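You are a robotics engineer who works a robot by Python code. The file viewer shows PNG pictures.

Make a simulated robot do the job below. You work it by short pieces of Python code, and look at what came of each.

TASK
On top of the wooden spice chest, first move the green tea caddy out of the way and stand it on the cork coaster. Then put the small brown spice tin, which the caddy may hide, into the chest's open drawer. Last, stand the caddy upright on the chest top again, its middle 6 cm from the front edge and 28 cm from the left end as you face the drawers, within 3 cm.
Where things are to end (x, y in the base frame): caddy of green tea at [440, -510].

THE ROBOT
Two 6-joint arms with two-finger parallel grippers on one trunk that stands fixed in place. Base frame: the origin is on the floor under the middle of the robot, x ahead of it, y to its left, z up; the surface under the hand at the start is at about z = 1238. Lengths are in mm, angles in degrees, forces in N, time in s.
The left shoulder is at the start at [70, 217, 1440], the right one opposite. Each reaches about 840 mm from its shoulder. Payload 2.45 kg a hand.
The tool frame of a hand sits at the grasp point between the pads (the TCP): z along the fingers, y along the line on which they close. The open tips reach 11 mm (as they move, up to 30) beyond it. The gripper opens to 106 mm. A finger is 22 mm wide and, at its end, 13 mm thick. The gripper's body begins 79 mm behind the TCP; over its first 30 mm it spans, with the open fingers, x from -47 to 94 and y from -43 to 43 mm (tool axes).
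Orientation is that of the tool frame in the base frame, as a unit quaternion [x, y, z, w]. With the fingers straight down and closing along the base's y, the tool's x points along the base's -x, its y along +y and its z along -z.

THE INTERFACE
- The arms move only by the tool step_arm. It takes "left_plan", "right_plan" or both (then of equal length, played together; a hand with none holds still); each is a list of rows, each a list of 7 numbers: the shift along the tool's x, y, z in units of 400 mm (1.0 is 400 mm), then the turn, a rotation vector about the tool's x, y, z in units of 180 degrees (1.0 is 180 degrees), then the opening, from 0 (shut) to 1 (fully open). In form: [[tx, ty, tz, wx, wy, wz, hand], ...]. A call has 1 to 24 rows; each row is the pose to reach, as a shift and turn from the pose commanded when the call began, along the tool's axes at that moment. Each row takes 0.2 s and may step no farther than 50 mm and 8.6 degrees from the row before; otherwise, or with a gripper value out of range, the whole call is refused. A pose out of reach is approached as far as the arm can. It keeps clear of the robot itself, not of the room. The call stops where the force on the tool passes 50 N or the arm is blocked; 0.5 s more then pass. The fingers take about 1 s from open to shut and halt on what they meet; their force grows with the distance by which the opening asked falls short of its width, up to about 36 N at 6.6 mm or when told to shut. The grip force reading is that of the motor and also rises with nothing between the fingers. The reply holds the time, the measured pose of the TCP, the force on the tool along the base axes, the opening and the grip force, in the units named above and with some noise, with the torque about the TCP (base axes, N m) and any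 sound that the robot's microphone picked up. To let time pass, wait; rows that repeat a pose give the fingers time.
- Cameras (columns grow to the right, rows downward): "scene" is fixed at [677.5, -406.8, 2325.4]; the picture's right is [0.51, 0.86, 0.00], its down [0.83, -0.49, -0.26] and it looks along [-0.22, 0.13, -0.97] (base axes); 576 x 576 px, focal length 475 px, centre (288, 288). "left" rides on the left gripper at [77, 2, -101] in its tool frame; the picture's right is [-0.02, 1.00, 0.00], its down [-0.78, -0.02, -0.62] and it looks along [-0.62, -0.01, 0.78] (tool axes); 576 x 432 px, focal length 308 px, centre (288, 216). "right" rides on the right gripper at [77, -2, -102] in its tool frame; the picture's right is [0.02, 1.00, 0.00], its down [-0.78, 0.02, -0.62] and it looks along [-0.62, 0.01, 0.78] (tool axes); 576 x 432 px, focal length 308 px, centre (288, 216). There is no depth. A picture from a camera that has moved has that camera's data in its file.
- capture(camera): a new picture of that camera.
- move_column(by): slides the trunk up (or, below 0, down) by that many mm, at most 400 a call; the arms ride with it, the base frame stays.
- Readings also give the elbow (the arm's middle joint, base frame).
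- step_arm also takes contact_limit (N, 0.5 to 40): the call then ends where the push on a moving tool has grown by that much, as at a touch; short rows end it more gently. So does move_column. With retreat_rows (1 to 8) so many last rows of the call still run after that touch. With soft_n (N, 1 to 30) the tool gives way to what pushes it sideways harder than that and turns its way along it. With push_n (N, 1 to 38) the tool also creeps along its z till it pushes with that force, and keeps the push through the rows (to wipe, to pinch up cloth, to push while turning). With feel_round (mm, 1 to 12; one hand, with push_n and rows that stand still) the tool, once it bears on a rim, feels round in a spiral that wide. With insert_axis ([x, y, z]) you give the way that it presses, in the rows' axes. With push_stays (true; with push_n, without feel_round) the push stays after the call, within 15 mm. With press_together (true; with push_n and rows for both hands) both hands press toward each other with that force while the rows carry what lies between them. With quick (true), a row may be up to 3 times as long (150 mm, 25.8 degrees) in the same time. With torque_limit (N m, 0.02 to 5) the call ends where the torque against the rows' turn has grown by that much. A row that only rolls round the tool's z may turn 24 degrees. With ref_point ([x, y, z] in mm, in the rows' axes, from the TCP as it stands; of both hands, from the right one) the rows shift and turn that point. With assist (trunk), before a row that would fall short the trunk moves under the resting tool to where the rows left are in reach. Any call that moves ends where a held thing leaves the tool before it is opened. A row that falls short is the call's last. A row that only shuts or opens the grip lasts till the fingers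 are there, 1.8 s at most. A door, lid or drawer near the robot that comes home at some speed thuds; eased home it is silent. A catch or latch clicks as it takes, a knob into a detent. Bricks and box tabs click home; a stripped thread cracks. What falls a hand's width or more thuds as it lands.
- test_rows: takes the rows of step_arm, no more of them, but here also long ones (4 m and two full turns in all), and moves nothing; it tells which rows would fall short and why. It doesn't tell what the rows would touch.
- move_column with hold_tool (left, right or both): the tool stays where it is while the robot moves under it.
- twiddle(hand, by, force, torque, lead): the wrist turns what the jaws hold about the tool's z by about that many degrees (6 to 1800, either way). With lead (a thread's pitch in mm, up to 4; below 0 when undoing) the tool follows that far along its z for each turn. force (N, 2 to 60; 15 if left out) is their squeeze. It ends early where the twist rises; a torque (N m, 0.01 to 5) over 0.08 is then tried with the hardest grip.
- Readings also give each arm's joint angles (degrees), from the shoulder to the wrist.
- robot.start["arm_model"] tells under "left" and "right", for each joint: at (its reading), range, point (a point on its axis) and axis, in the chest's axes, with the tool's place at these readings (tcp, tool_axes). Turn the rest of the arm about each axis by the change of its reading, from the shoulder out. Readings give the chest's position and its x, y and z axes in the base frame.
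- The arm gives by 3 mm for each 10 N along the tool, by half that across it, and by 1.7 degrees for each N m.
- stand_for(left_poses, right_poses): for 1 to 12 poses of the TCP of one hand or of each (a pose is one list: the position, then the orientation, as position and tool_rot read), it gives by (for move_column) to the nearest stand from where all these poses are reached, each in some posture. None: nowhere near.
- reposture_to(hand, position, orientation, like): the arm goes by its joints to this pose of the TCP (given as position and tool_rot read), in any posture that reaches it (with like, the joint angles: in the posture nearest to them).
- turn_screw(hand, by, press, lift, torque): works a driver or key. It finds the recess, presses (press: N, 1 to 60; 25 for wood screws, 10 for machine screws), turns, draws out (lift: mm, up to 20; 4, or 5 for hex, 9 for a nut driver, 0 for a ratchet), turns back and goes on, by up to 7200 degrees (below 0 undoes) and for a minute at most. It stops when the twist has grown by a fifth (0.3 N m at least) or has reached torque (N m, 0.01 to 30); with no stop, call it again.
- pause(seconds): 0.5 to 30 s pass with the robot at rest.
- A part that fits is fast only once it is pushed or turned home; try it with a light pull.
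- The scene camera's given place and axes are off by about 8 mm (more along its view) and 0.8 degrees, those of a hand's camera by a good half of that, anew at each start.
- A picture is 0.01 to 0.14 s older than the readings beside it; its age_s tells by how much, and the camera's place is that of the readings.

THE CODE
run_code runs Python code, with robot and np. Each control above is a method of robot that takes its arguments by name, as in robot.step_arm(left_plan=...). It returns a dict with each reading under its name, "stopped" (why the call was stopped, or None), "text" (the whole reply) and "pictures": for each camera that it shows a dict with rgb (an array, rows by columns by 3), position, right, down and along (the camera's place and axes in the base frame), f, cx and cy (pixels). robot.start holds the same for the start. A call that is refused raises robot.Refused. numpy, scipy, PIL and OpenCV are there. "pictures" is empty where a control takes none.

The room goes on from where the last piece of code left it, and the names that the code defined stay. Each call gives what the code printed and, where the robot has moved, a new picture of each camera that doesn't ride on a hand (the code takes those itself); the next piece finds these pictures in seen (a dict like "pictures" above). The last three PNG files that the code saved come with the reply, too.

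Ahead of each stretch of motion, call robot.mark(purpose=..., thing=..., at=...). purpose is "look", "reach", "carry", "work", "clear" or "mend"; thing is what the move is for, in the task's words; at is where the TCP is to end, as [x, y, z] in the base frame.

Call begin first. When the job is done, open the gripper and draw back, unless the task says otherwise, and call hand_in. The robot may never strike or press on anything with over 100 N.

Request:
begin()

```text
The code runs in /workdir/runs/start0.
clock: 0.0
left_position: [402.4, 336.1, 1431.2]
left_tool_rot: [0.0, 1.0, 0.0, 0.0]
left_contact_force: [-0.2, -0.2, -0.1]
left_ft_torque: [0.01, -0.02, 0.01]
left_width: 106.0
left_grasp_force: 0.1
left_joint angles: [4.5, 146.5, 0.0, 109.2, 145.9, -78.4, 10.7]
left_elbow: [78.8, 380.6, 1688.3]
right_position: [405.3, -448.4, 1432.1]
right_tool_rot: [-0.001, 1.0, -0.001, -0.001]
right_contact_force: [-0.5, 0.9, 0.8]
right_ft_torque: [0.03, 0.0, -0.04]
right_width: 106.0
right_grasp_force: 0.0
right_joint angles: [6.3, 126.8, 0.0, 96.6, 127.2, -92.3, 5.3]
right_elbow: [78.5, -458.2, 1620.5]
trunk travel left (down, up): [-912.0, 28.0]
chest position: [2.4, -1.7, 1441.0]
chest axes: [[1.0, 0.0004, -0.002], [-0.0004, 1.0, 0.0004], [0.002, -0.0004, 1.0]]
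at 0 s; pictures: scene
```

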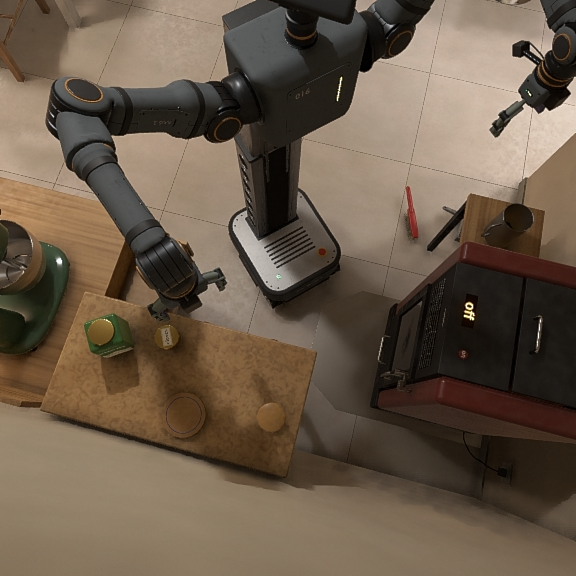

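```python
from PIL import Image
import numpy as np, json
print(robot.start.keys())
print(robot.start['arm_model'])
P0={}
for c in ['scene','right','left']:
    r=robot.capture(camera=c)
    p=r['pictures'][c]; P0[c]=p
    print(c,{k:v for k,v in p.items() if k!='rgb'})
def save(p,name,box=None,s=2):
    im=Image.fromarray(np.asarray(p['rgb']).astype(np.uint8))
    if box: im=im.crop(box)
    im=im.resize((int(im.width*s),int(im.height*s)),Image.LANCZOS); im.save(name)
save(P0['scene'],'s.png',(0,220,340,500),3.5)
save(P0['right'],'r.png')
save(P0['left'],'l.png')
```

```text
dict_keys(['stopped', 'text', 'clock', 'left_position', 'left_tool_rot', 'left_contact_force', 'left_ft_torque', 'left_width', 'left_grasp_force', 'left_joint angles', 'left_elbow', 'right_position', 'right_tool_rot', 'right_contact_force', 'right_ft_torque', 'right_width', 'right_grasp_force', 'right_joint angles', 'right_elbow', 'trunk travel left (down, up)', 'chest position', 'chest axes', 'pictures', 'arm_model'])
{'left': {'at': [4.49, 146.47, 0.0, 109.2, 145.86, -78.39, 10.66], 'range': [[-66.0, 170.0], [-23.0, 147.0], [0.0, 0.0], [2.0, 144.0], [-164.0, 164.0], [-115.0, 55.0], [-172.0, 172.0]], 'point': [[67.2, 148.3, 0.5], [67.2, 217.3, 0.5], [61.2, 266.7, 74.6], [76.7, 381.8, 250.1], [184.0, 378.5, 253.7], [395.2, 338.7, 210.4], [395.4, 338.6, 155.4]], 'axis': [[0.0, -1.0, 0.0004], [0.9968, 0.0, 0.0803], [0.0, 0.0, 0.0], [0.0443, 0.8334, -0.5509], [-0.9634, 0.1817, 0.1973], [-0.1852, -0.9827, 0.0008], [-0.0038, 0.0016, 1.0]], 'slides': [False, False, False, False, False, False, False], 'tcp': [396.0, 338.3, -6.6], 'tool_axes': [[-1.0, 0.0003, -0.0038], [0.0003, 1.0, -0.0016], [0.0038, -0.0016, -1.0]]}, 'right': {'at': [6.33, 126.81, 0.0, 96.62, 127.21, -92.29, 5.27], 'range': [[-66.0, 170.0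], [-23.0, 147.0], [0.0, 0.0], [2.0, 144.0], [-164.0, 164.0], [-115.0, 55.0], [-172.0, 172.0]], 'point': [[67.2, -147.0, 0.6], [67.2, -216.0, 0.7], [61.2, -287.5, 53.9], [76.6, -454.2, 181.3], [180.6, -468.2, 203.6], [398.7, -448.0, 213.0], [398.9, -448.0, 158.0]], 'axis': [[0.0, -1.0, 0.0004], [-0.9937, 0.0, -0.1122], [0.0, 0.0, 0.0], [-0.0898, 0.5995, 0.7953], [0.9948, 0.0923, 0.0428], [0.0924, -0.9957, 0.0007], [0.0029, -0.0004, -1.0]], 'slides': [False, False, False, False, False, False, False], 'tcp': [399.3, -448.1, -4.0], 'tool_axes': [[-1.0, -0.0005, -0.0029], [-0.0005, 1.0, -0.0004], [0.0029, -0.0004, -1.0]]}}
scene {'position': array([ 677.5, -406.8, 2325.4]), 'right': array([0.5081, 0.8613, 0.    ]), 'down': array([ 0.8327, -0.4912, -0.2556]), 'along': array([-0.2202,  0.1299, -0.9668]), 'f': 475.2, 'cx': 288.0, 'cy': 288.0, 'age_s': 0.084}
right {'position': array([ 328.6, -451.8, 1535.6]), 'right': array([-2.390e-02,  9.997e-01, -2.000e-04]), 'down': array([0.783 , 0.0189, 0.6218]), 'along': array([ 0.6216,  0.0147, -0.7832]), 'f': 307.5, 'cx': 288.0, 'cy': 216.0, 'age_s': 0.068}
left {'position': array([ 324.9,  340.3, 1531. ]), 'right': array([ 0.0203,  0.9998, -0.001 ]), 'down': array([ 0.7831, -0.0153,  0.6217]), 'along': array([ 0.6216, -0.0134, -0.7833]), 'f': 307.5, 'cx': 288.0, 'cy': 216.0, 'age_s': 0.076}
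at 0 s; pictures: s.png, r.png, l.png
```

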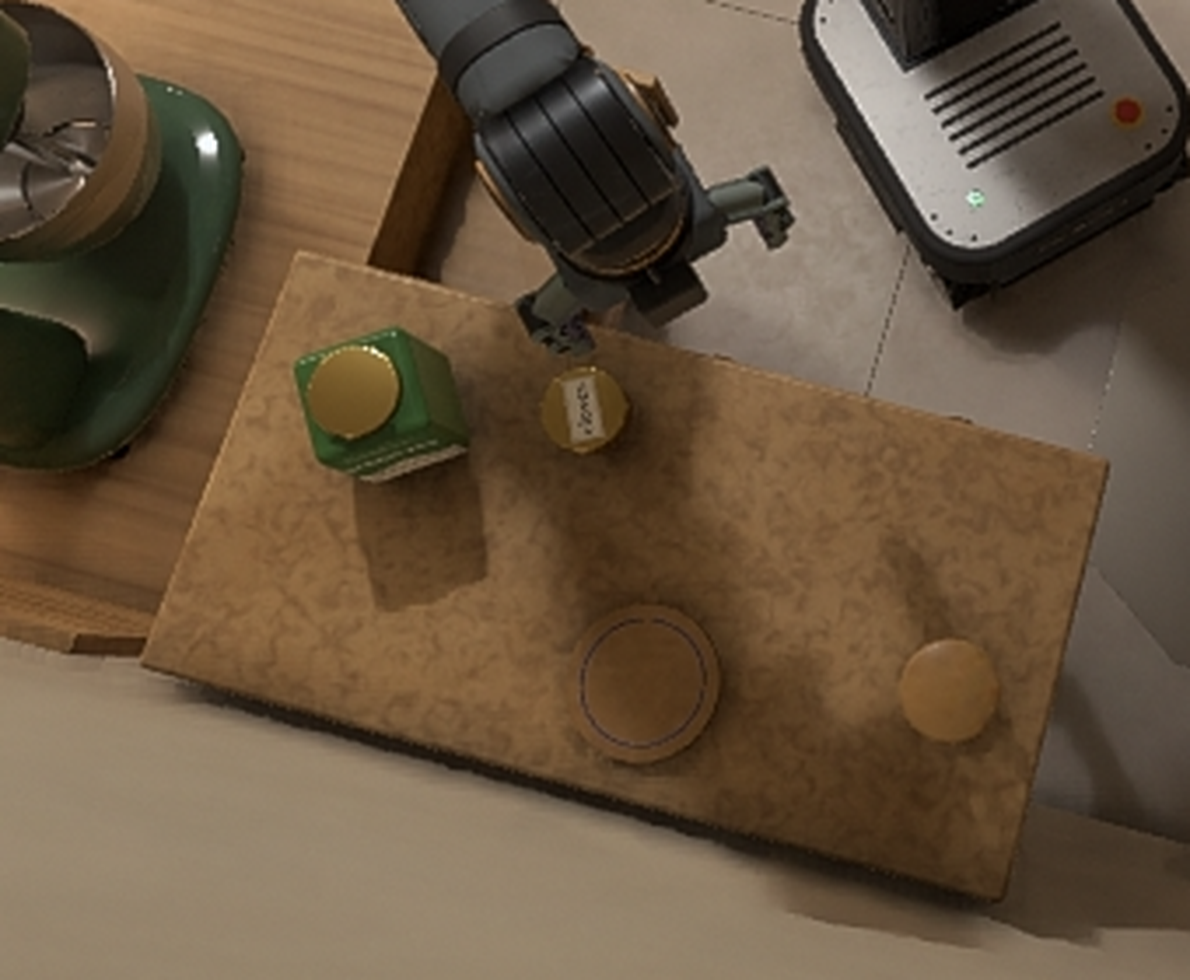

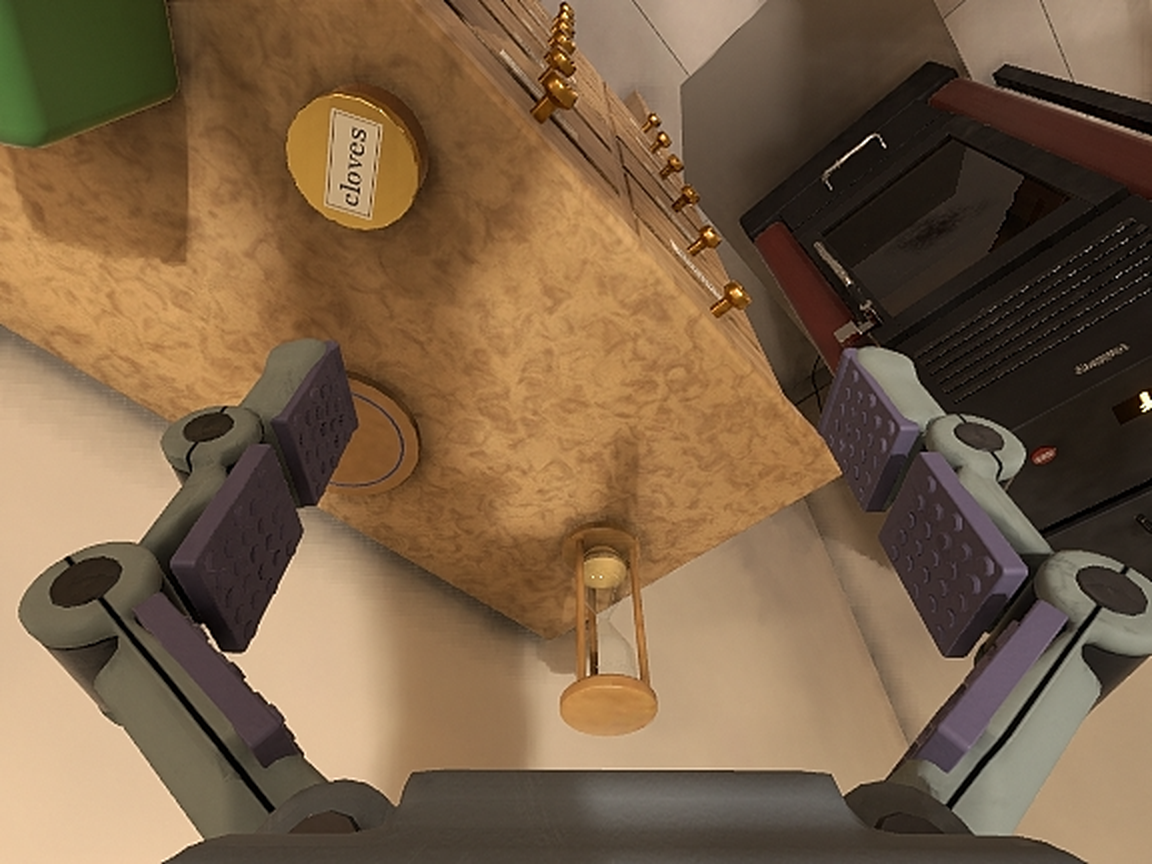

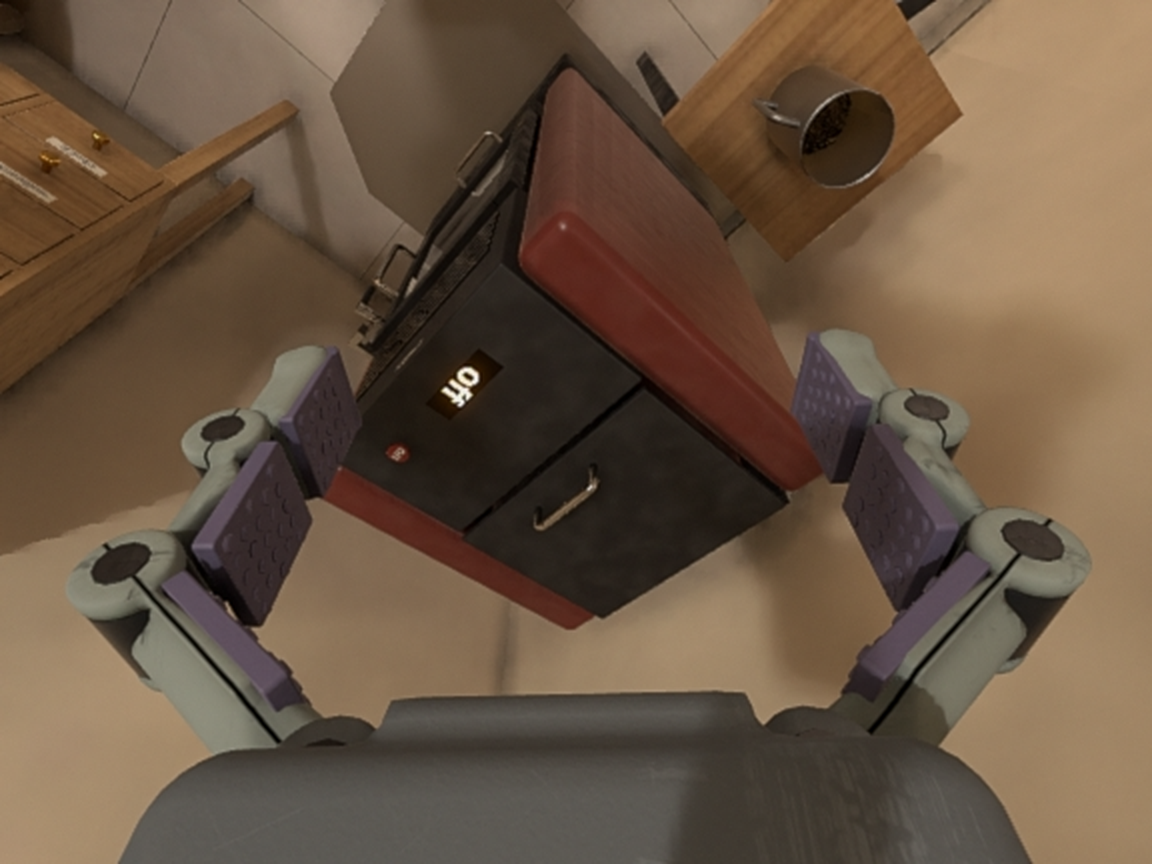

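```python
def ray(p,u,v):
    d=np.array(p['along'])+np.array(p['right'])*(u-p['cx'])/p['f']+np.array(p['down'])*(v-p['cy'])/p['f']
    return np.array(p['position'],float),d/np.linalg.norm(d)
def hit(p,u,v,z):
    o,d=ray(p,u,v); return o+d*(z-o[2])/d[2]
def proj(p,X):
    d=np.array(X,float)-p['position']; z=d@p['along']
    return np.array([p['cx']+p['f']*(d@p['right'])/z,p['cy']+p['f']*(d@p['down'])/z])
def tri(obs):
    A=np.zeros((3,3));b=np.zeros(3);rs=[ray(*o) for o in obs]
    for o,d in rs:
        M=np.eye(3)-np.outer(d,d);A+=M;b+=M@o
    X=np.linalg.solve(A,b)
    return X,[np.linalg.norm(np.cross(X-o,d)) for o,d in rs]
np.set_printoptions(precision=1,suppress=True)
S=P0['scene'];R=P0['right']
sc=lambda x,y:(x/3.5,220+y/3.5)
for n,xy in dict(c1=(297,252),c2=(1109,461),c3=(1002,901),c4=(141,664),coaster=(644,683),tin=(584,409),hour=(949,690)).items():
    print(n,hit(S,*sc(*xy),1238))
print('tin',tri([(S,*sc(584,409)),(R,353/2,161/2)]))
print('hour',tri([(S,*sc(949,690)),(R,608/2,708/2)]))
print('c2',tri([(S,*sc(1109,461)),(R,842/2,473/2)]))
print('c3',tri([(S,*sc(1002,901)),(R,548/2,640/2)]))
save(S,'s.png',(60,200,240,380),6)
save(S,'s2.png',None,2)
save(R,'r.png',(180,0,420,180),5)
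```

```text
c1 [ 194.5 -678.9 1238. ]
c2 [ 593.1 -280.4 1238. ]
c3 [ 789.3 -477.  1238. ]
c4 [ 391.2 -875.5 1238. ]
coaster [ 563.4 -606.4 1238. ]
tin [ 388.3 -560.3 1238. ]
hour [ 665.  -442.6 1238. ]
tin (array([ 399. , -549.3, 1267.4]), [np.float64(7.222098964240819), np.float64(7.222098964240729)])
hour (array([ 665.8, -432.2, 1361.2]), [np.float64(6.437642118808108), np.float64(6.437642118808113)])
c2 (array([ 591.9, -277.9, 1242.4]), [np.float64(3.3875129504099015), np.float64(3.3875129504098647)])
c3 (array([ 789.1, -470.7, 1238.8]), [np.float64(6.250935333469709), np.float64(6.250935333469794)])
at 0 s; pictures: s.png, s2.png, r.png
```

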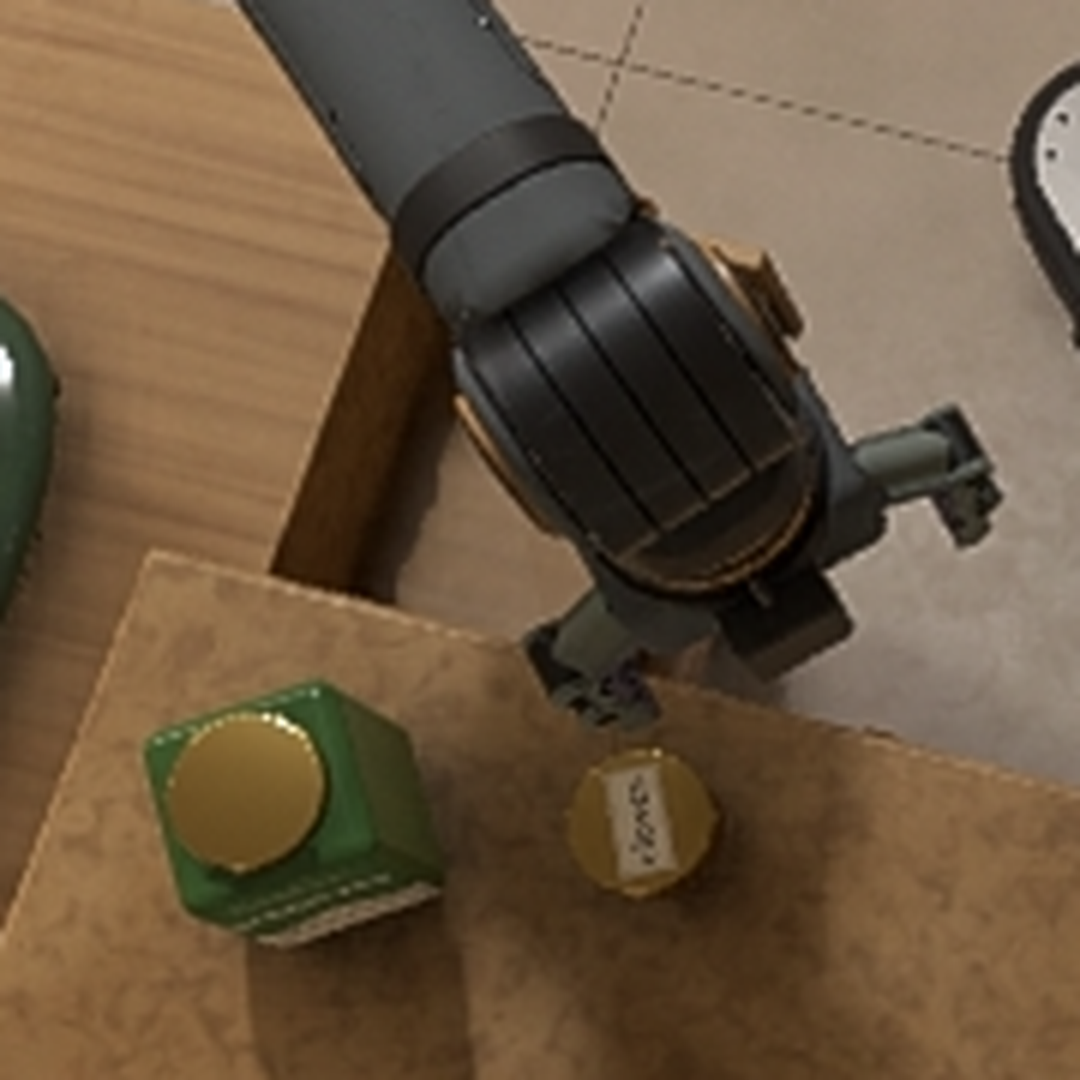

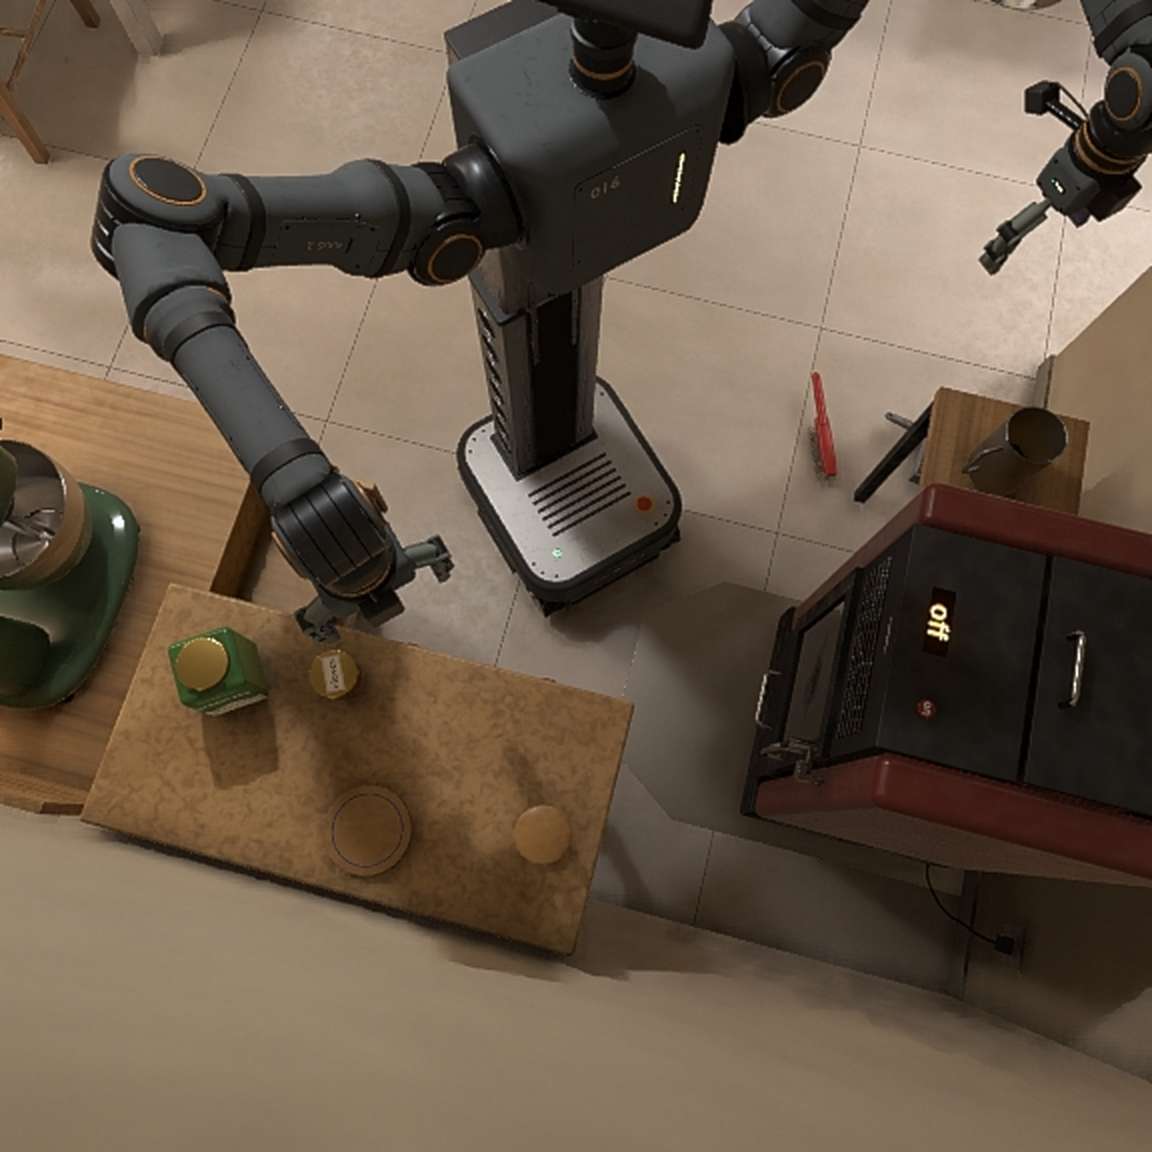

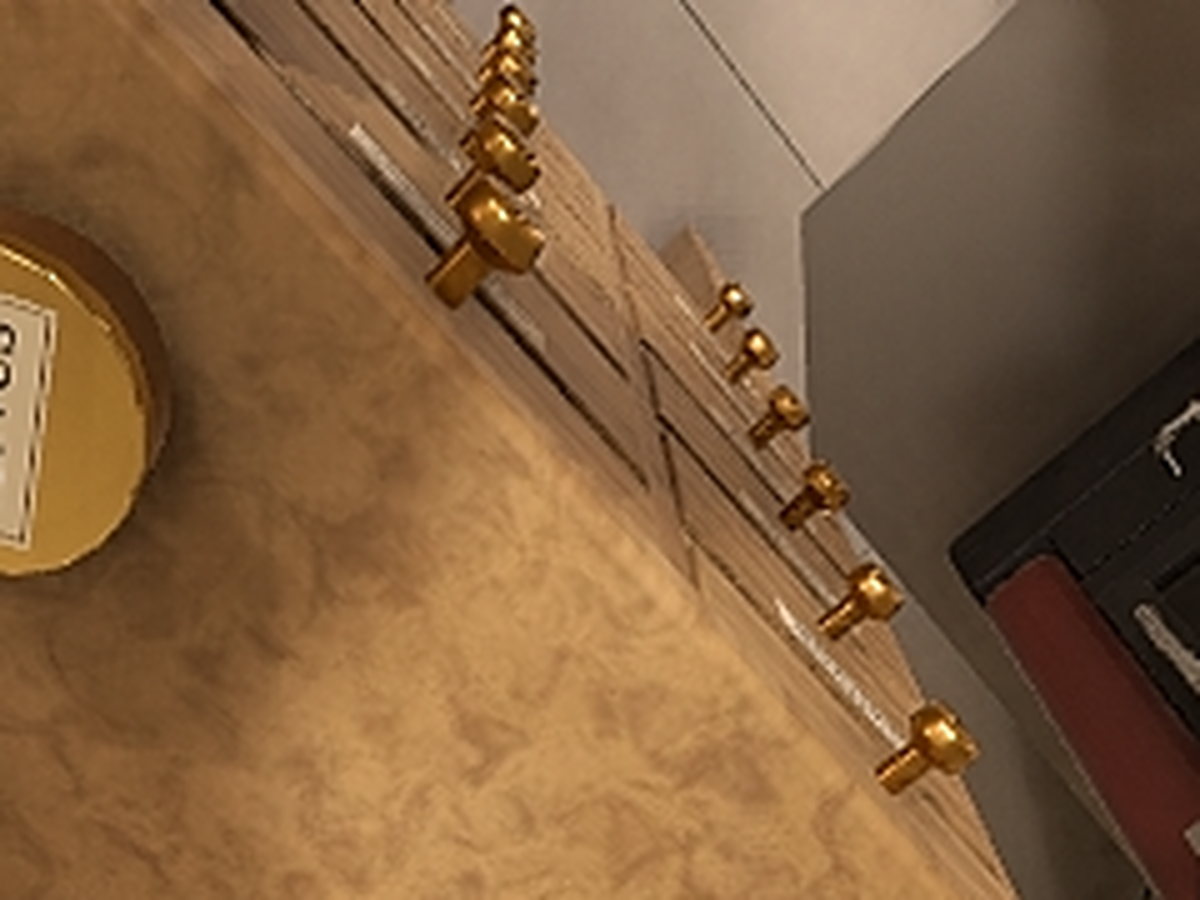

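```python
s6=lambda x,y:(60+x/6,200+y/6)
for n,xy in dict(c2=(842,473),c3=(548,640),cadA=(179,92),coasterR=(422,440),fe=(420,0),be=(0,322)).items():
    print(n,hit(R,xy[0]/2,xy[1]/2,1238))
for z in (1238,1260,1270,1280): print('tin',z,hit(R,353/2,161/2,z),hit(S,*sc(584,409),z))
for xy in [(405,730),(444,900),(265,950)]: print('bot',hit(S,*s6(*xy),1238))
for z in (1340,1360,1380):
    print(z,[hit(S,*s6(*xy),z) for xy in [(143,738),(325,682),(375,868),(192,925),(246,792)]])
save(S,'s.png',(70,300,150,380),12)
save(R,'r.png',(0,0,240,260),4)
```

```text
c2 [ 594.8 -271.9 1238. ]
c3 [ 789.6 -464.5 1238. ]
cadA [ 382.5 -621.1 1238. ]
coasterR [ 573.5 -542.2 1238. ]
fe [ 347.5 -513.3 1238. ]
be [ 496.3 -759.6 1238. ]
tin 1238 [ 408.9 -552.1 1238. ] [ 388.3 -560.3 1238. ]
tin 1260 [ 403.  -544.6 1260. ] [ 394.1 -557.2 1260. ]
tin 1270 [ 400.3 -541.3 1270. ] [ 396.8 -555.8 1270. ]
tin 1280 [ 397.6 -537.9 1280. ] [ 399.5 -554.4 1280. ]
bot [ 310. -623. 1238.]
bot [ 377.2 -638.7 1238. ]
bot [ 359.8 -705.5 1238. ]
1340 [array([ 300.4, -683.1, 1340. ]), array([ 314.6, -619.5, 1340. ]), array([ 383.2, -632.7, 1340. ]), array([ 369. , -695.6, 1340. ]), array([ 336.2, -660. , 1340. ])]
1360 [array([ 308.1, -677.5, 1360. ]), array([ 322. , -615.2, 1360. ]), array([ 389.2, -628.1, 1360. ]), array([ 375.3, -689.7, 1360. ]), array([ 343.1, -654.9, 1360. ])]
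1380 [array([ 315.7, -671.9, 1380. ]), array([ 329.4, -610.9, 1380. ]), array([ 395.1, -623.5, 1380. ]), array([ 381.5, -683.8, 1380. ]), array([ 350.1, -649.7, 1380. ])]
at 0 s; pictures: s.png, r.png
```

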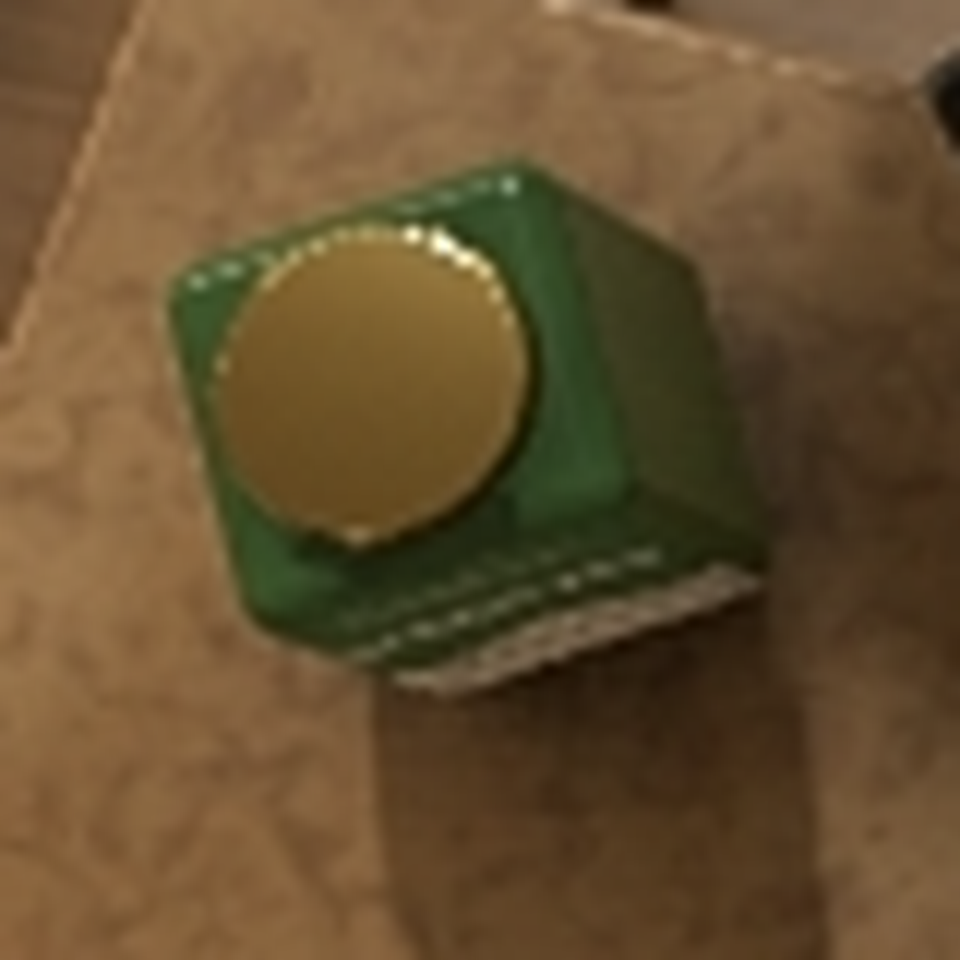

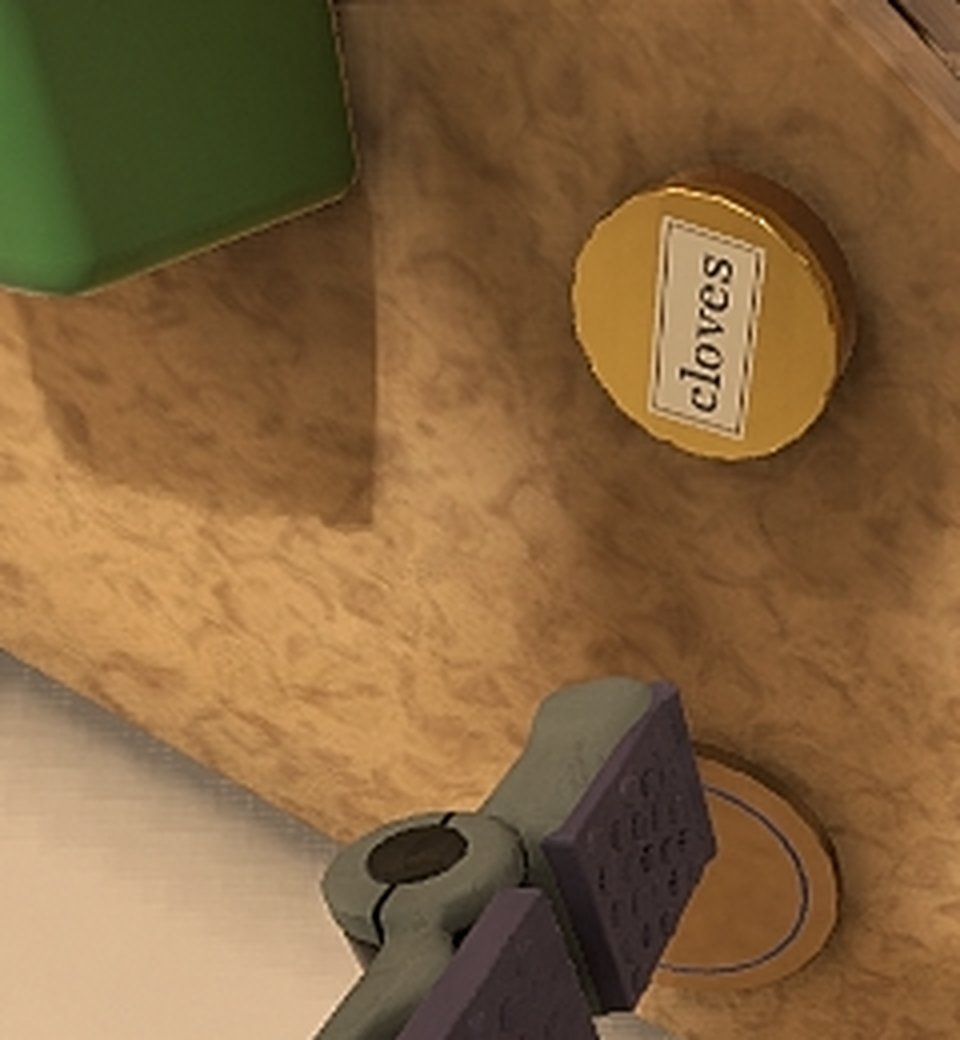

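```python
from scipy.spatial.transform import Rotation as Rot, Slerp
n_=np.array([.7071,-.7071,0]); e_=np.array([-.7071,-.7071,0]); C2=np.array([595,-270,1238.])
def ch(X): d=np.array(X)-C2; return np.array([d@e_,d@n_,X[2]])
for uv in [(300,451),(348,462),(440,487)]: print('wall/floor',ch(hit(S,*uv,0)))
print('coaster',ch(hit(S,*sc(644,683),1243)+[2,12,0]))
for z in (1310,1320,1330,1340): print(z,hit(R,60/4,292/4,z))
def Ryaw(yaw,tilt=0):
    return Rot.from_euler('z',yaw,degrees=True)*Rot.from_euler('y',tilt,degrees=True)*Rot.from_quat([0,1,0,0])
last=robot.start
def cur(): return np.array(last['right_position'],float),Rot.from_quat(last['right_tool_rot'])
def row(p0,R0,p,Rr,g):
    return list(R0.inv().apply(np.array(p)-p0)/400)+list((R0.inv()*Rr).as_rotvec()/np.pi)+[float(g)]
def plan(wps,Rend,g0,g1=None,v=40,w=7,rad=30,rspan=(0,1),gspan=(0,1),nmin=2):
    p0,R0=cur(); pts=[p0]+[np.array(x,float) for x in wps]
    path=[pts[0]]
    for i in range(1,len(pts)-1):
        a,b,c=pts[i-1:i+2]; la=np.linalg.norm(b-a); lc=np.linalg.norm(c-b)
        A=b+(a-b)*min(rad/la,.5); Cc=b+(c-b)*min(rad/lc,.5)
        for t in np.linspace(0,1,12): path.append((1-t)**2*A+2*t*(1-t)*b+t*t*Cc)
    path.append(pts[-1]); path=np.array(path)
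    s=np.r_[0,np.cumsum(np.linalg.norm(np.diff(path,axis=0),axis=1))]; L=max(s[-1],1e-6)
    ang=np.degrees((R0.inv()*Rend).magnitude()); sl=Slerp([0,1],Rot.concatenate([R0,Rend]))
    if g1 is None: g1=g0
    for N in range(nmin,25):
        wv=np.minimum(1,np.minimum(np.arange(1,N+1),np.arange(N,0,-1))/2.5); f=np.cumsum(wv)/wv.sum()
        fr=np.clip((f-rspan[0])/(rspan[1]-rspan[0]),0,1)
        if np.diff(np.r_[0,f]).max()*L<=v and np.diff(np.r_[0,fr]).max()*ang<=w: break
    fg=np.clip((f-gspan[0])/(gspan[1]-gspan[0]),0,1)
    return [row(p0,R0,[np.interp(a*L,s,path[:,k]) for k in range(3)],sl(b),g0+(g1-g0)*c) for a,b,c in zip(f,fr,fg)]
def show(r):
    print('stopped',r['stopped'],'| t',r['clock'])
    for k in ['position','contact_force','ft_torque','width','grasp_force','joint angles','elbow']: print('  ',k,r['right_'+k])
    print('   ypr',(Rot.from_quat(r['right_tool_rot'])*Rot.from_quat([0,1,0,0]).inv()).as_euler('ZYX',degrees=True))
    for l in r['text'].split('\n'):
        if 'sound' in l or 'heard' in l: print(l)
def go(rows,**kw):
    global last
    last=robot.step_arm(right_plan=rows,**kw); show(last); return last
def cap(c='right'): return robot.capture(camera=c)['pictures'][c]
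pose=lambda p,y:list(map(float,p))+list(Ryaw(y).as_quat())
print(robot.stand_for(right_poses=[pose((338,-650,1410),-13.5),pose((338,-650,1300),-13.5),pose((566,-594,1305),-40),pose((566,-594,1400),-40),pose((400,-542,1255),-40),pose((440,-510,1300),-40)])['text'])
print(robot.test_rows(right_plan=plan([(338,-650,1410),(338,-650,1300)],Ryaw(-13.5),1,rspan=(0,.6)))['text'])
print(robot.test_rows(right_plan=plan([(566,-594,1400),(566,-594,1300)],Ryaw(-40),1,rspan=(0,.6)))['text'])
```

```text
wall/floor [-57.4 303.4   0. ]
wall/floor [-283.6  294.7    0. ]
wall/floor [-713.   294.9    0. ]
coaster [ 249.3  208.2 1243. ]
1310 [ 387.2 -637.3 1310. ]
1320 [ 384.6 -629.1 1320. ]
1330 [ 382.  -620.9 1330. ]
1340 [ 379.4 -612.6 1340. ]
by: None
right hand would fall short: row 5, 6, 7, 8, 9, 10 (row 5: joint 5 at its end (1 is at the shoulder); short by 13.0 mm and 1.0 degrees; the last pose is in reach with the trunk moved by -150.0 mm; with assist the robot looks for a place from which the rows are in reach)
right hand would fall short: row 8, 9, 10, 11, 12 (row 8: joint 4 at its end (1 is at the shoulder); short by 19.0 mm and 0.0 degrees; no clear posture reaches the last pose from here; it does with the tool turned by [-10.0, -11.0, 0.0] degrees about the base axes; with assist the robot looks for a place from which the rows are in reach)
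at 0 s; pictures: scene
```

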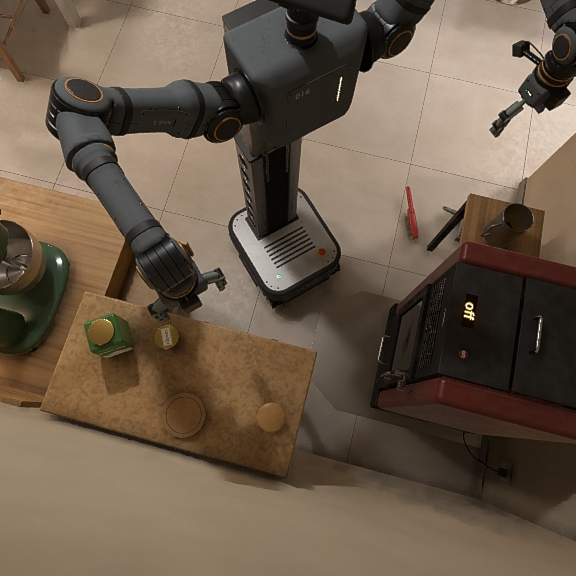

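```python
from scipy.optimize import least_squares
AM=robot.start['arm_model']['right']
def fk(q,cp=None,pts=False):
    cp=np.array(last['chest position'] if cp is None else cp,float); CA=np.array(last['chest axes']).T
    Rm=np.eye(3);t=np.zeros(3);P=[]
    for i in range(7):
        pt=np.array(AM['point'][i]);P.append(cp+CA@(Rm@pt+t))
        if i==2: continue
        ax=np.array(AM['axis'][i]);ax=ax/np.linalg.norm(ax)
        Ri=Rot.from_rotvec(ax*np.radians(q[i]-AM['at'][i])).as_matrix()
        t=t+Rm@(pt-Ri@pt);Rm=Rm@Ri
    p=cp+CA@(Rm@np.array(AM['tcp'])+t);Rt=CA@Rm@np.array(AM['tool_axes']).T
    return (p,Rot.from_matrix(Rt),P) if pts else (p,Rot.from_matrix(Rt))
idx=[0,1,3,4,5,6];lo=np.array(AM['range'])[idx,0];hi=np.array(AM['range'])[idx,1]
def ik(p,Rr,q0=None,dz=0):
    q0=np.array(last['right_joint angles'] if q0 is None else q0,float)
    cp=np.array(last['chest position'])+[0,0,dz]
    def full(x): q=np.zeros(7);q[idx]=x;return q
    def f(x):
        a,b=fk(full(x),cp);return np.r_[a-p,(b*Rr.inv()).as_rotvec()*300]
    s=least_squares(f,np.clip(q0[idx],lo+.01,hi-.01),bounds=(lo,hi))
    return full(s.x),np.linalg.norm(s.fun)
for dz in (0,-100,-200):
  for tilt in (0,-20,-35):
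    print('dz',dz,'tilt',tilt,Ryaw(0,tilt).apply([0,0,1]).round(2))
    for nm,p,y in [('cadUp',(338,-650,1400),-13.5),('cad',(338,-650,1300),-13.5),('coUp',(566,-594,1360),-35),('co',(566,-594,1305),-35),('tin',(400,-542,1255),-35),('fin',(440,-510,1300),-35),('drw',(260,-520,1150),-35)]:
        q,er=ik(np.array(p,float),Ryaw(y,tilt),dz=dz);print('   ',nm,q,round(er,1))
```

```text
dz 0 tilt 0 [ 0.  0. -1.]
    cadUp [  23.8   96.8    0.    69.5   87.5 -115.    -8.9] 4.7
    cad [  15.    90.     0.    66.7   84.3 -107.4  -10.4] 33.3
    coUp [-63.2 143.3   0.   17.6 164.  -92.9   0.2] 12.9
    co [-64.1 142.1   0.   25.4 164.  -84.8   1.2] 8.5
    tin [  5.2  90.    0.   90.2  90.2 -97.   35.2] 16.6
    fin [ -9.6 115.    0.   90.8 114.9 -80.   35.8] 0.0
    drw [-18.4  90.    0.   93.6  90.1 -85.1  38.6] 121.9
dz 0 tilt -20 [ 0.3  0.  -0.9]
    cadUp [  38.2   90.     0.    67.3   78.8 -111.4  -12.1] 57.6
    cad [ 17.5  90.    0.   61.5  87.8 -96.2 -15.5] 90.8
    coUp [-32.7 135.4   0.   61.9 136.9 -59.5  17.5] 0.0
    co [-36.2 133.    0.   65.8 134.5 -52.7  20. ] 0.0
    tin [  4.5  90.    0.   99.2  77.4 -87.6  44.8] 67.3
    fin [ 11.5  90.    0.  104.7  78.  -91.1  48.8] 27.3
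    drw [-25.7  90.    0.  118.   57.9 -78.3  74.3] 161.7
dz 0 tilt -35 [ 0.6  0.  -0.8]
    cadUp [  41.3   90.     0.    63.3   80.9 -103.7  -16.2] 99.8
    cad [ 17.6  90.    0.   54.   94.9 -86.8 -24.6] 132.6
    coUp [-18.2 125.1   0.   81.8 105.3 -47.   38.8] 0.0
    co [-22.9 122.1   0.   84.1  98.8 -41.9  44.4] 0.0
    tin [  0.4  90.    0.  109.4  61.5 -81.7  59.2] 98.8
    fin [  8.5  90.    0.  113.3  64.1 -85.7  59.2] 57.6
    drw [-50.4  90.    0.  135.7  10.5 -83.2 112.2] 160.6
dz -100 tilt 0 [ 0.  0. -1.]
    cadUp [   1.3  121.9    0.    54.4  116.1 -109.1  -18. ] 0.0
    cad [  23.8   96.8    0.    69.5   87.5 -115.    -8.9] 4.7
    coUp [ -57.2  145.5    0.    10.9  161.3 -102.3   -0.4] 35.6
    co [-62.5 144.3   0.   11.3 164.  -98.8  -0.6] 21.1
    tin [  13.9   98.3    0.    89.9   98.3 -103.9   34.9] 0.0
    fin [ -7.  126.9   0.   83.1 127.3 -87.2  29.5] 0.0
    drw [   4.4   90.     0.    93.5   91.6 -108.6   38.8] 132.0
dz -100 tilt -20 [ 0.3  0.  -0.9]
    cadUp [  45.    96.4    0.    73.    83.4 -115.    -8.1] 4.7
    cad [  38.2   90.     0.    67.3   78.8 -111.4  -12.1] 57.6
    coUp [-32.8 141.7   0.   47.1 145.  -73.3  10.5] 0.0
    co [-31.6 138.    0.   56.8 140.1 -65.3  14.7] 0.0
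    tin [  22.9   90.     0.    98.5   80.1 -103.1   40.6] 48.0
    fin [  27.7   90.     0.   103.7   81.4 -103.3   45. ] 0.2
    drw [   4.3   90.     0.   115.4   76.1 -103.3   61. ] 175.7
dz -100 tilt -35 [ 0.6  0.  -0.8]
    cadUp [  56.9   90.     0.    71.9   75.4 -113.4  -10.9] 44.2
    cad [  41.3   90.     0.    63.3   80.9 -103.7  -16.2] 99.8
    coUp [-15.5 134.    0.   72.3 120.6 -55.2  27.6] 0.0
    co [-16.1 128.8   0.   78.4 111.9 -50.7  33.9] 0.0
    tin [ 21.7  90.    0.  106.8  70.1 -97.4  48.5] 83.4
    fin [ 26.8  90.    0.  110.9  71.3 -97.8  50.7] 33.9
    drw [  -9.5   90.     0.   142.7   48.6 -105.2   91.8] 190.2
dz -200 tilt 0 [ 0.  0. -1.]
    cadUp [ -12.7  134.6    0.    31.7  127.7 -115.   -29.9] 19.6
    cad [   1.3  121.9    0.    54.4  116.1 -109.1  -18. ] 0.0
    coUp [ -47.2  147.     0.    12.1  157.  -106.3   -0.3] 71.5
    co [ -53.   146.6    0.    10.9  159.1 -104.6   -0.2] 50.1
    tin [  2.5 123.6   0.   78.7 122.7 -98.7  25.5] 0.0
    fin [ -9.7 138.8   0.   68.3 139.2 -96.7  20.9] 0.0
    drw [  16.4  100.3    0.    93.5  102.1 -115.    38.9] 113.4
dz -200 tilt -20 [ 0.3  0.  -0.9]
    cadUp [  11.1  127.5    0.    51.2  121.5 -102.9  -19.3] 0.0
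    cad [  45.    96.4    0.    73.    83.4 -115.    -8.1] 4.7
    coUp [-41.5 147.    0.   19.1 154.2 -90.8   1.2] 14.5
    co [-37.3 145.    0.   33.8 150.2 -81.9   5.8] 0.0
    tin [  38.8   90.     0.    98.1   81.1 -113.8   37.4] 5.5
    fin [ 10.6 128.8   0.   91.2 117.3 -83.6  35.6] 0.0
    drw [  26.7   96.7    0.   108.9   90.4 -115.    51.1] 151.4
dz -200 tilt -35 [ 0.6  0.  -0.8]
    cadUp [ 36.8 114.2   0.   68.7 104.5 -98.3  -9.8] 0.0
    cad [  56.9   90.     0.    71.9   75.4 -113.4  -10.9] 44.2
    coUp [-19.6 143.4   0.   53.7 136.5 -66.3  15.1] 0.0
    co [-16.3 138.3   0.   65.4 127.8 -59.5  22.1] 0.0
    tin [  39.2   90.     0.   104.4   73.7 -107.9   40.8] 42.4
    fin [ 27.8 110.8   0.  106.1  91.  -87.7  46.7] 0.0
    drw [  29.4   95.9    0.   127.9   81.4 -115.    67.7] 175.8
at 0 s; pictures: none, as the robot has not moved
```

```python
L=P0['left']
print('stove',tri([(S,470,311),(L,463/2,386/2)]))
def marg(q,er):
    if er>0.5: return -er
    x=q[idx];return min((x-lo).min(),(hi-x).min(),abs(q[1]-90))
q0=np.array([0,125,0,70,120,-90,0.])
for yaw in (-13.5,-103.5):
  for tilt in (-10,-15,-20,-25,-30,-40):
    for dz in (-100,-150,-200,-230,-260,-300):
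        ms=[marg(*ik(np.array(p,float),Ryaw(y,tilt),q0,dz)) for p,y in [((338,-650,1385),yaw),((338,-650,1300),yaw),((566,-594,1345),-40),((566,-594,1305),-40),((440,-510,1300),-40)]]
        if min(ms[:2])>0 or min(ms[2:4])>0: print(yaw,tilt,dz,np.array(ms),'***' if min(ms[:4])>0 else '')
```

```text
stove (array([701.7, 203.4, 964.9]), [np.float64(5.4599711857508355), np.float64(5.459971185750808)])
-13.5 -10 -200 [  6.1   7.4 -36.3 -20.3  11.7] 
-13.5 -10 -230 [  0.7   8.9 -50.4 -32.    7.7] 
-13.5 -15 -100 [ -1.5 -43.6   3.7   6.1  22.2] 
-13.5 -15 -200 [  9.8   4.9 -22.5  -5.2  14. ] 
-13.5 -15 -230 [  6.7   9.6 -37.1 -17.9   9.5] 
-13.5 -20 -100 [-13.3 -57.6   5.6   8.2  11.1] 
-13.5 -20 -150 [  9.4 -32.6   2.1   4.9  27.7] 
-13.5 -20 -230 [ 11.1   8.5 -24.8  -5.4  11.6] 
-13.5 -20 -260 [  6.9  12.1 -40.4 -19.8   7. ] 
-13.5 -25 -100 [-26.1 -71.6   7.7  10.6  -7.3] 
-13.5 -25 -150 [  5.4 -46.3   4.    7.   22.6] 
-13.5 -25 -200 [ 14.4 -17.    0.1   3.2  20.3] 
-13.5 -25 -230 [ 14.6   2.5 -13.8   0.9  14.1] 
-13.5 -25 -260 [ 12.3  12.1 -29.2  -8.9   9. ] 
-13.5 -30 -100 [-39.6 -85.7  10.1  13.2 -17.5] 
-13.5 -30 -150 [ -7.6 -60.2   6.    9.3  10.6] 
-13.5 -30 -200 [ 15.  -30.3   1.8   5.1  24.8] 
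-13.5 -30 -260 [ 16.6   9.3 -18.6   0.2  11.3] 
-13.5 -30 -300 [ 10.3  16.5 -40.1 -18.6   4.8] 
-13.5 -40 -100 [ -67.6 -113.8   15.7   19.6  -36.6] 
-13.5 -40 -150 [-35.1 -88.3  10.7  14.7 -17.8] 
-13.5 -40 -200 [  2.1 -58.2   5.7   9.7  15.9] 
-13.5 -40 -230 [ 18.5 -38.5   2.9   6.7  26.9] 
-13.5 -40 -260 [ 22.2 -17.7   0.2   3.8  17.9] 
-13.5 -40 -300 [ 16.1  14.3 -19.4   0.2   9.2] 
-103.5 -10 -150 [  7.3   4.2 -16.8  -4.1  19.3] 
-103.5 -10 -200 [  4.    7.6 -36.3 -20.3  11.7] 
-103.5 -15 -100 [  7.1 -14.3   3.7   6.1  22.2] 
-103.5 -15 -150 [ 8.3  2.7 -1.7  3.  23. ] 
-103.5 -15 -200 [  6.4   7.9 -22.5  -5.2  14. ] 
-103.5 -15 -230 [  3.6   8.4 -37.1 -17.9   9.5] 
-103.5 -20 -100 [  6.5 -17.    5.6   8.2  11.1] 
-103.5 -20 -150 [ 9.   0.7  2.1  4.9 27.7] ***
-103.5 -20 -200 [  8.2   7.7 -10.1   1.4  16.8] 
-103.5 -20 -230 [  6.4   8.9 -24.8  -5.4  11.6] 
-103.5 -20 -260 [  3.1   8.9 -40.4 -19.8   7. ] 
-103.5 -25 -100 [  5.7 -19.5   7.7  10.6  -7.3] 
-103.5 -25 -150 [ 9.2 -2.1  4.   7.  22.6] 
-103.5 -25 -200 [ 9.5  7.2  0.1  3.2 20.3] ***
-103.5 -25 -230 [  8.5   9.1 -13.8   0.9  14.1] 
-103.5 -25 -260 [  4.8   9.7 -29.2  -8.9   9. ] 
-103.5 -30 -100 [  4.4 -21.7  10.1  13.2 -17.5] 
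-103.5 -30 -150 [ 9.1 -5.   6.   9.3 10.6] 
-103.5 -30 -200 [10.4  6.4  1.8  5.1 24.8] ***
-103.5 -30 -230 [ 8.9  8.8 -3.6  2.6 17.3] 
-103.5 -30 -260 [  5.   10.1 -18.6   0.2  11.3] 
-103.5 -30 -300 [  0.3  10.3 -40.1 -18.6   4.8] 
-103.5 -40 -100 [  0.8 -25.2  15.7  19.6 -36.6] 
-103.5 -40 -150 [  7.8 -10.8  10.7  14.7 -17.8] 
-103.5 -40 -200 [10.9  3.6  5.7  9.7 15.9] ***
-103.5 -40 -230 [ 9.9  7.3  2.9  6.7 26.9] ***
-103.5 -40 -260 [ 5.8  9.7  0.2  3.8 17.9] ***
-103.5 -40 -300 [  1.   11.3 -19.4   0.2   9.2]
at 0 s; pictures: none, as the robot has not moved
```

```python
for dz in (-100,-150,-200,-230): print(dz,ik(np.array([405,-448,1432.]),Ryaw(0),None,dz))
for t in np.linspace(0,1,6):
    print(ik(np.array([405,-448,1432.])*(1-t)+t*np.array([315,-644,1390]),Ryaw(-13.5*t,-20*t),q0,-230))
```

```text
-100 (array([  1.6, 142.3,   0. ,  81.1, 141.8, -98.6,  -5.5]), np.float64(4.1297421917770656e-12))
-150 (array([  -1. ,  147. ,    0. ,   71.2,  146.1, -104.4,  -10.3]), np.float64(5.158211929283969))
-200 (array([  -0.2,  147. ,    0. ,   64.6,  147.1, -109. ,  -13.5]), np.float64(33.968468982712466))
-230 (array([  -0.1,  147. ,    0. ,   60.6,  147.6, -111.5,  -15.4]), np.float64(52.57342008116967))
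(array([  -0.1,  147. ,    0. ,   60.6,  147.6, -111.5,  -15.4]), np.float64(52.57342008111963))
(array([  -2.2,  147. ,    0. ,   54.2,  144.9, -112.7,  -17.2]), np.float64(16.58867136365238))
(array([  -0.8,  144.1,    0. ,   51.5,  140.4, -112. ,  -18.2]), np.float64(2.9565368866559433e-13))
(array([   4.5,  138.6,    0. ,   52.6,  134. , -109.7,  -18. ]), np.float64(1.7408207718585634e-13))
(array([   9.4,  133.5,    0. ,   52.3,  127.4, -108. ,  -18.5]), np.float64(1.7222678571323937e-13))
(array([  13.8,  128.9,    0. ,   50.5,  121.1, -106.3,  -20. ]), np.float64(2.1002441345776155e-13))
at 0 s; pictures: none, as the robot has not moved
```

```python
robot.mark(purpose='reach',thing='green tea caddy',at=[338,-650,1300])
last=robot.move_column(by=-125,hold_tool='right');show(last);print(last['chest position'])
rows=plan([(338,-650,1410)],Ryaw(-13.5,-20),1)
t=robot.test_rows(right_plan=rows)['text'];print(t)
if 'short' not in t or 'no row' in t.lower():
    go(rows)
    R1=cap();save(R1,'r.png');S1=cap('scene');save(S1,'s.png',(40,180,280,420),4.5)
```

```text
stopped None | t 2.4
   position [405.0, -449.1, 1434.2]
   contact_force [0.1, 0.1, 0.3]
   ft_torque [0.02, -0.01, 0.02]
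   width 106.0
   grasp_force 0.0
   joint angles [0.4, 145.2, 0.0, 75.4, 144.3, -102.3, -8.5]
   elbow [100.0, -386.7, 1560.3]
   ypr [0.  0.1 0. ]
[2.4, -1.1, 1315.2]
every row is in reach
stopped None | t 5.2
   position [338.5, -649.6, 1408.8]
   contact_force [0.5, -0.7, -0.8]
   ft_torque [0.0, -0.01, 0.0]
   width 106.0
   grasp_force 0.2
   joint angles [30.3, 111.2, 0.0, 68.3, 101.4, -106.2, -10.1]
   elbow [41.2, -493.9, 1422.9]
   ypr [-13.3 -19.8  -0.1]
at 5 s; pictures: scene, r.png, s.png
```

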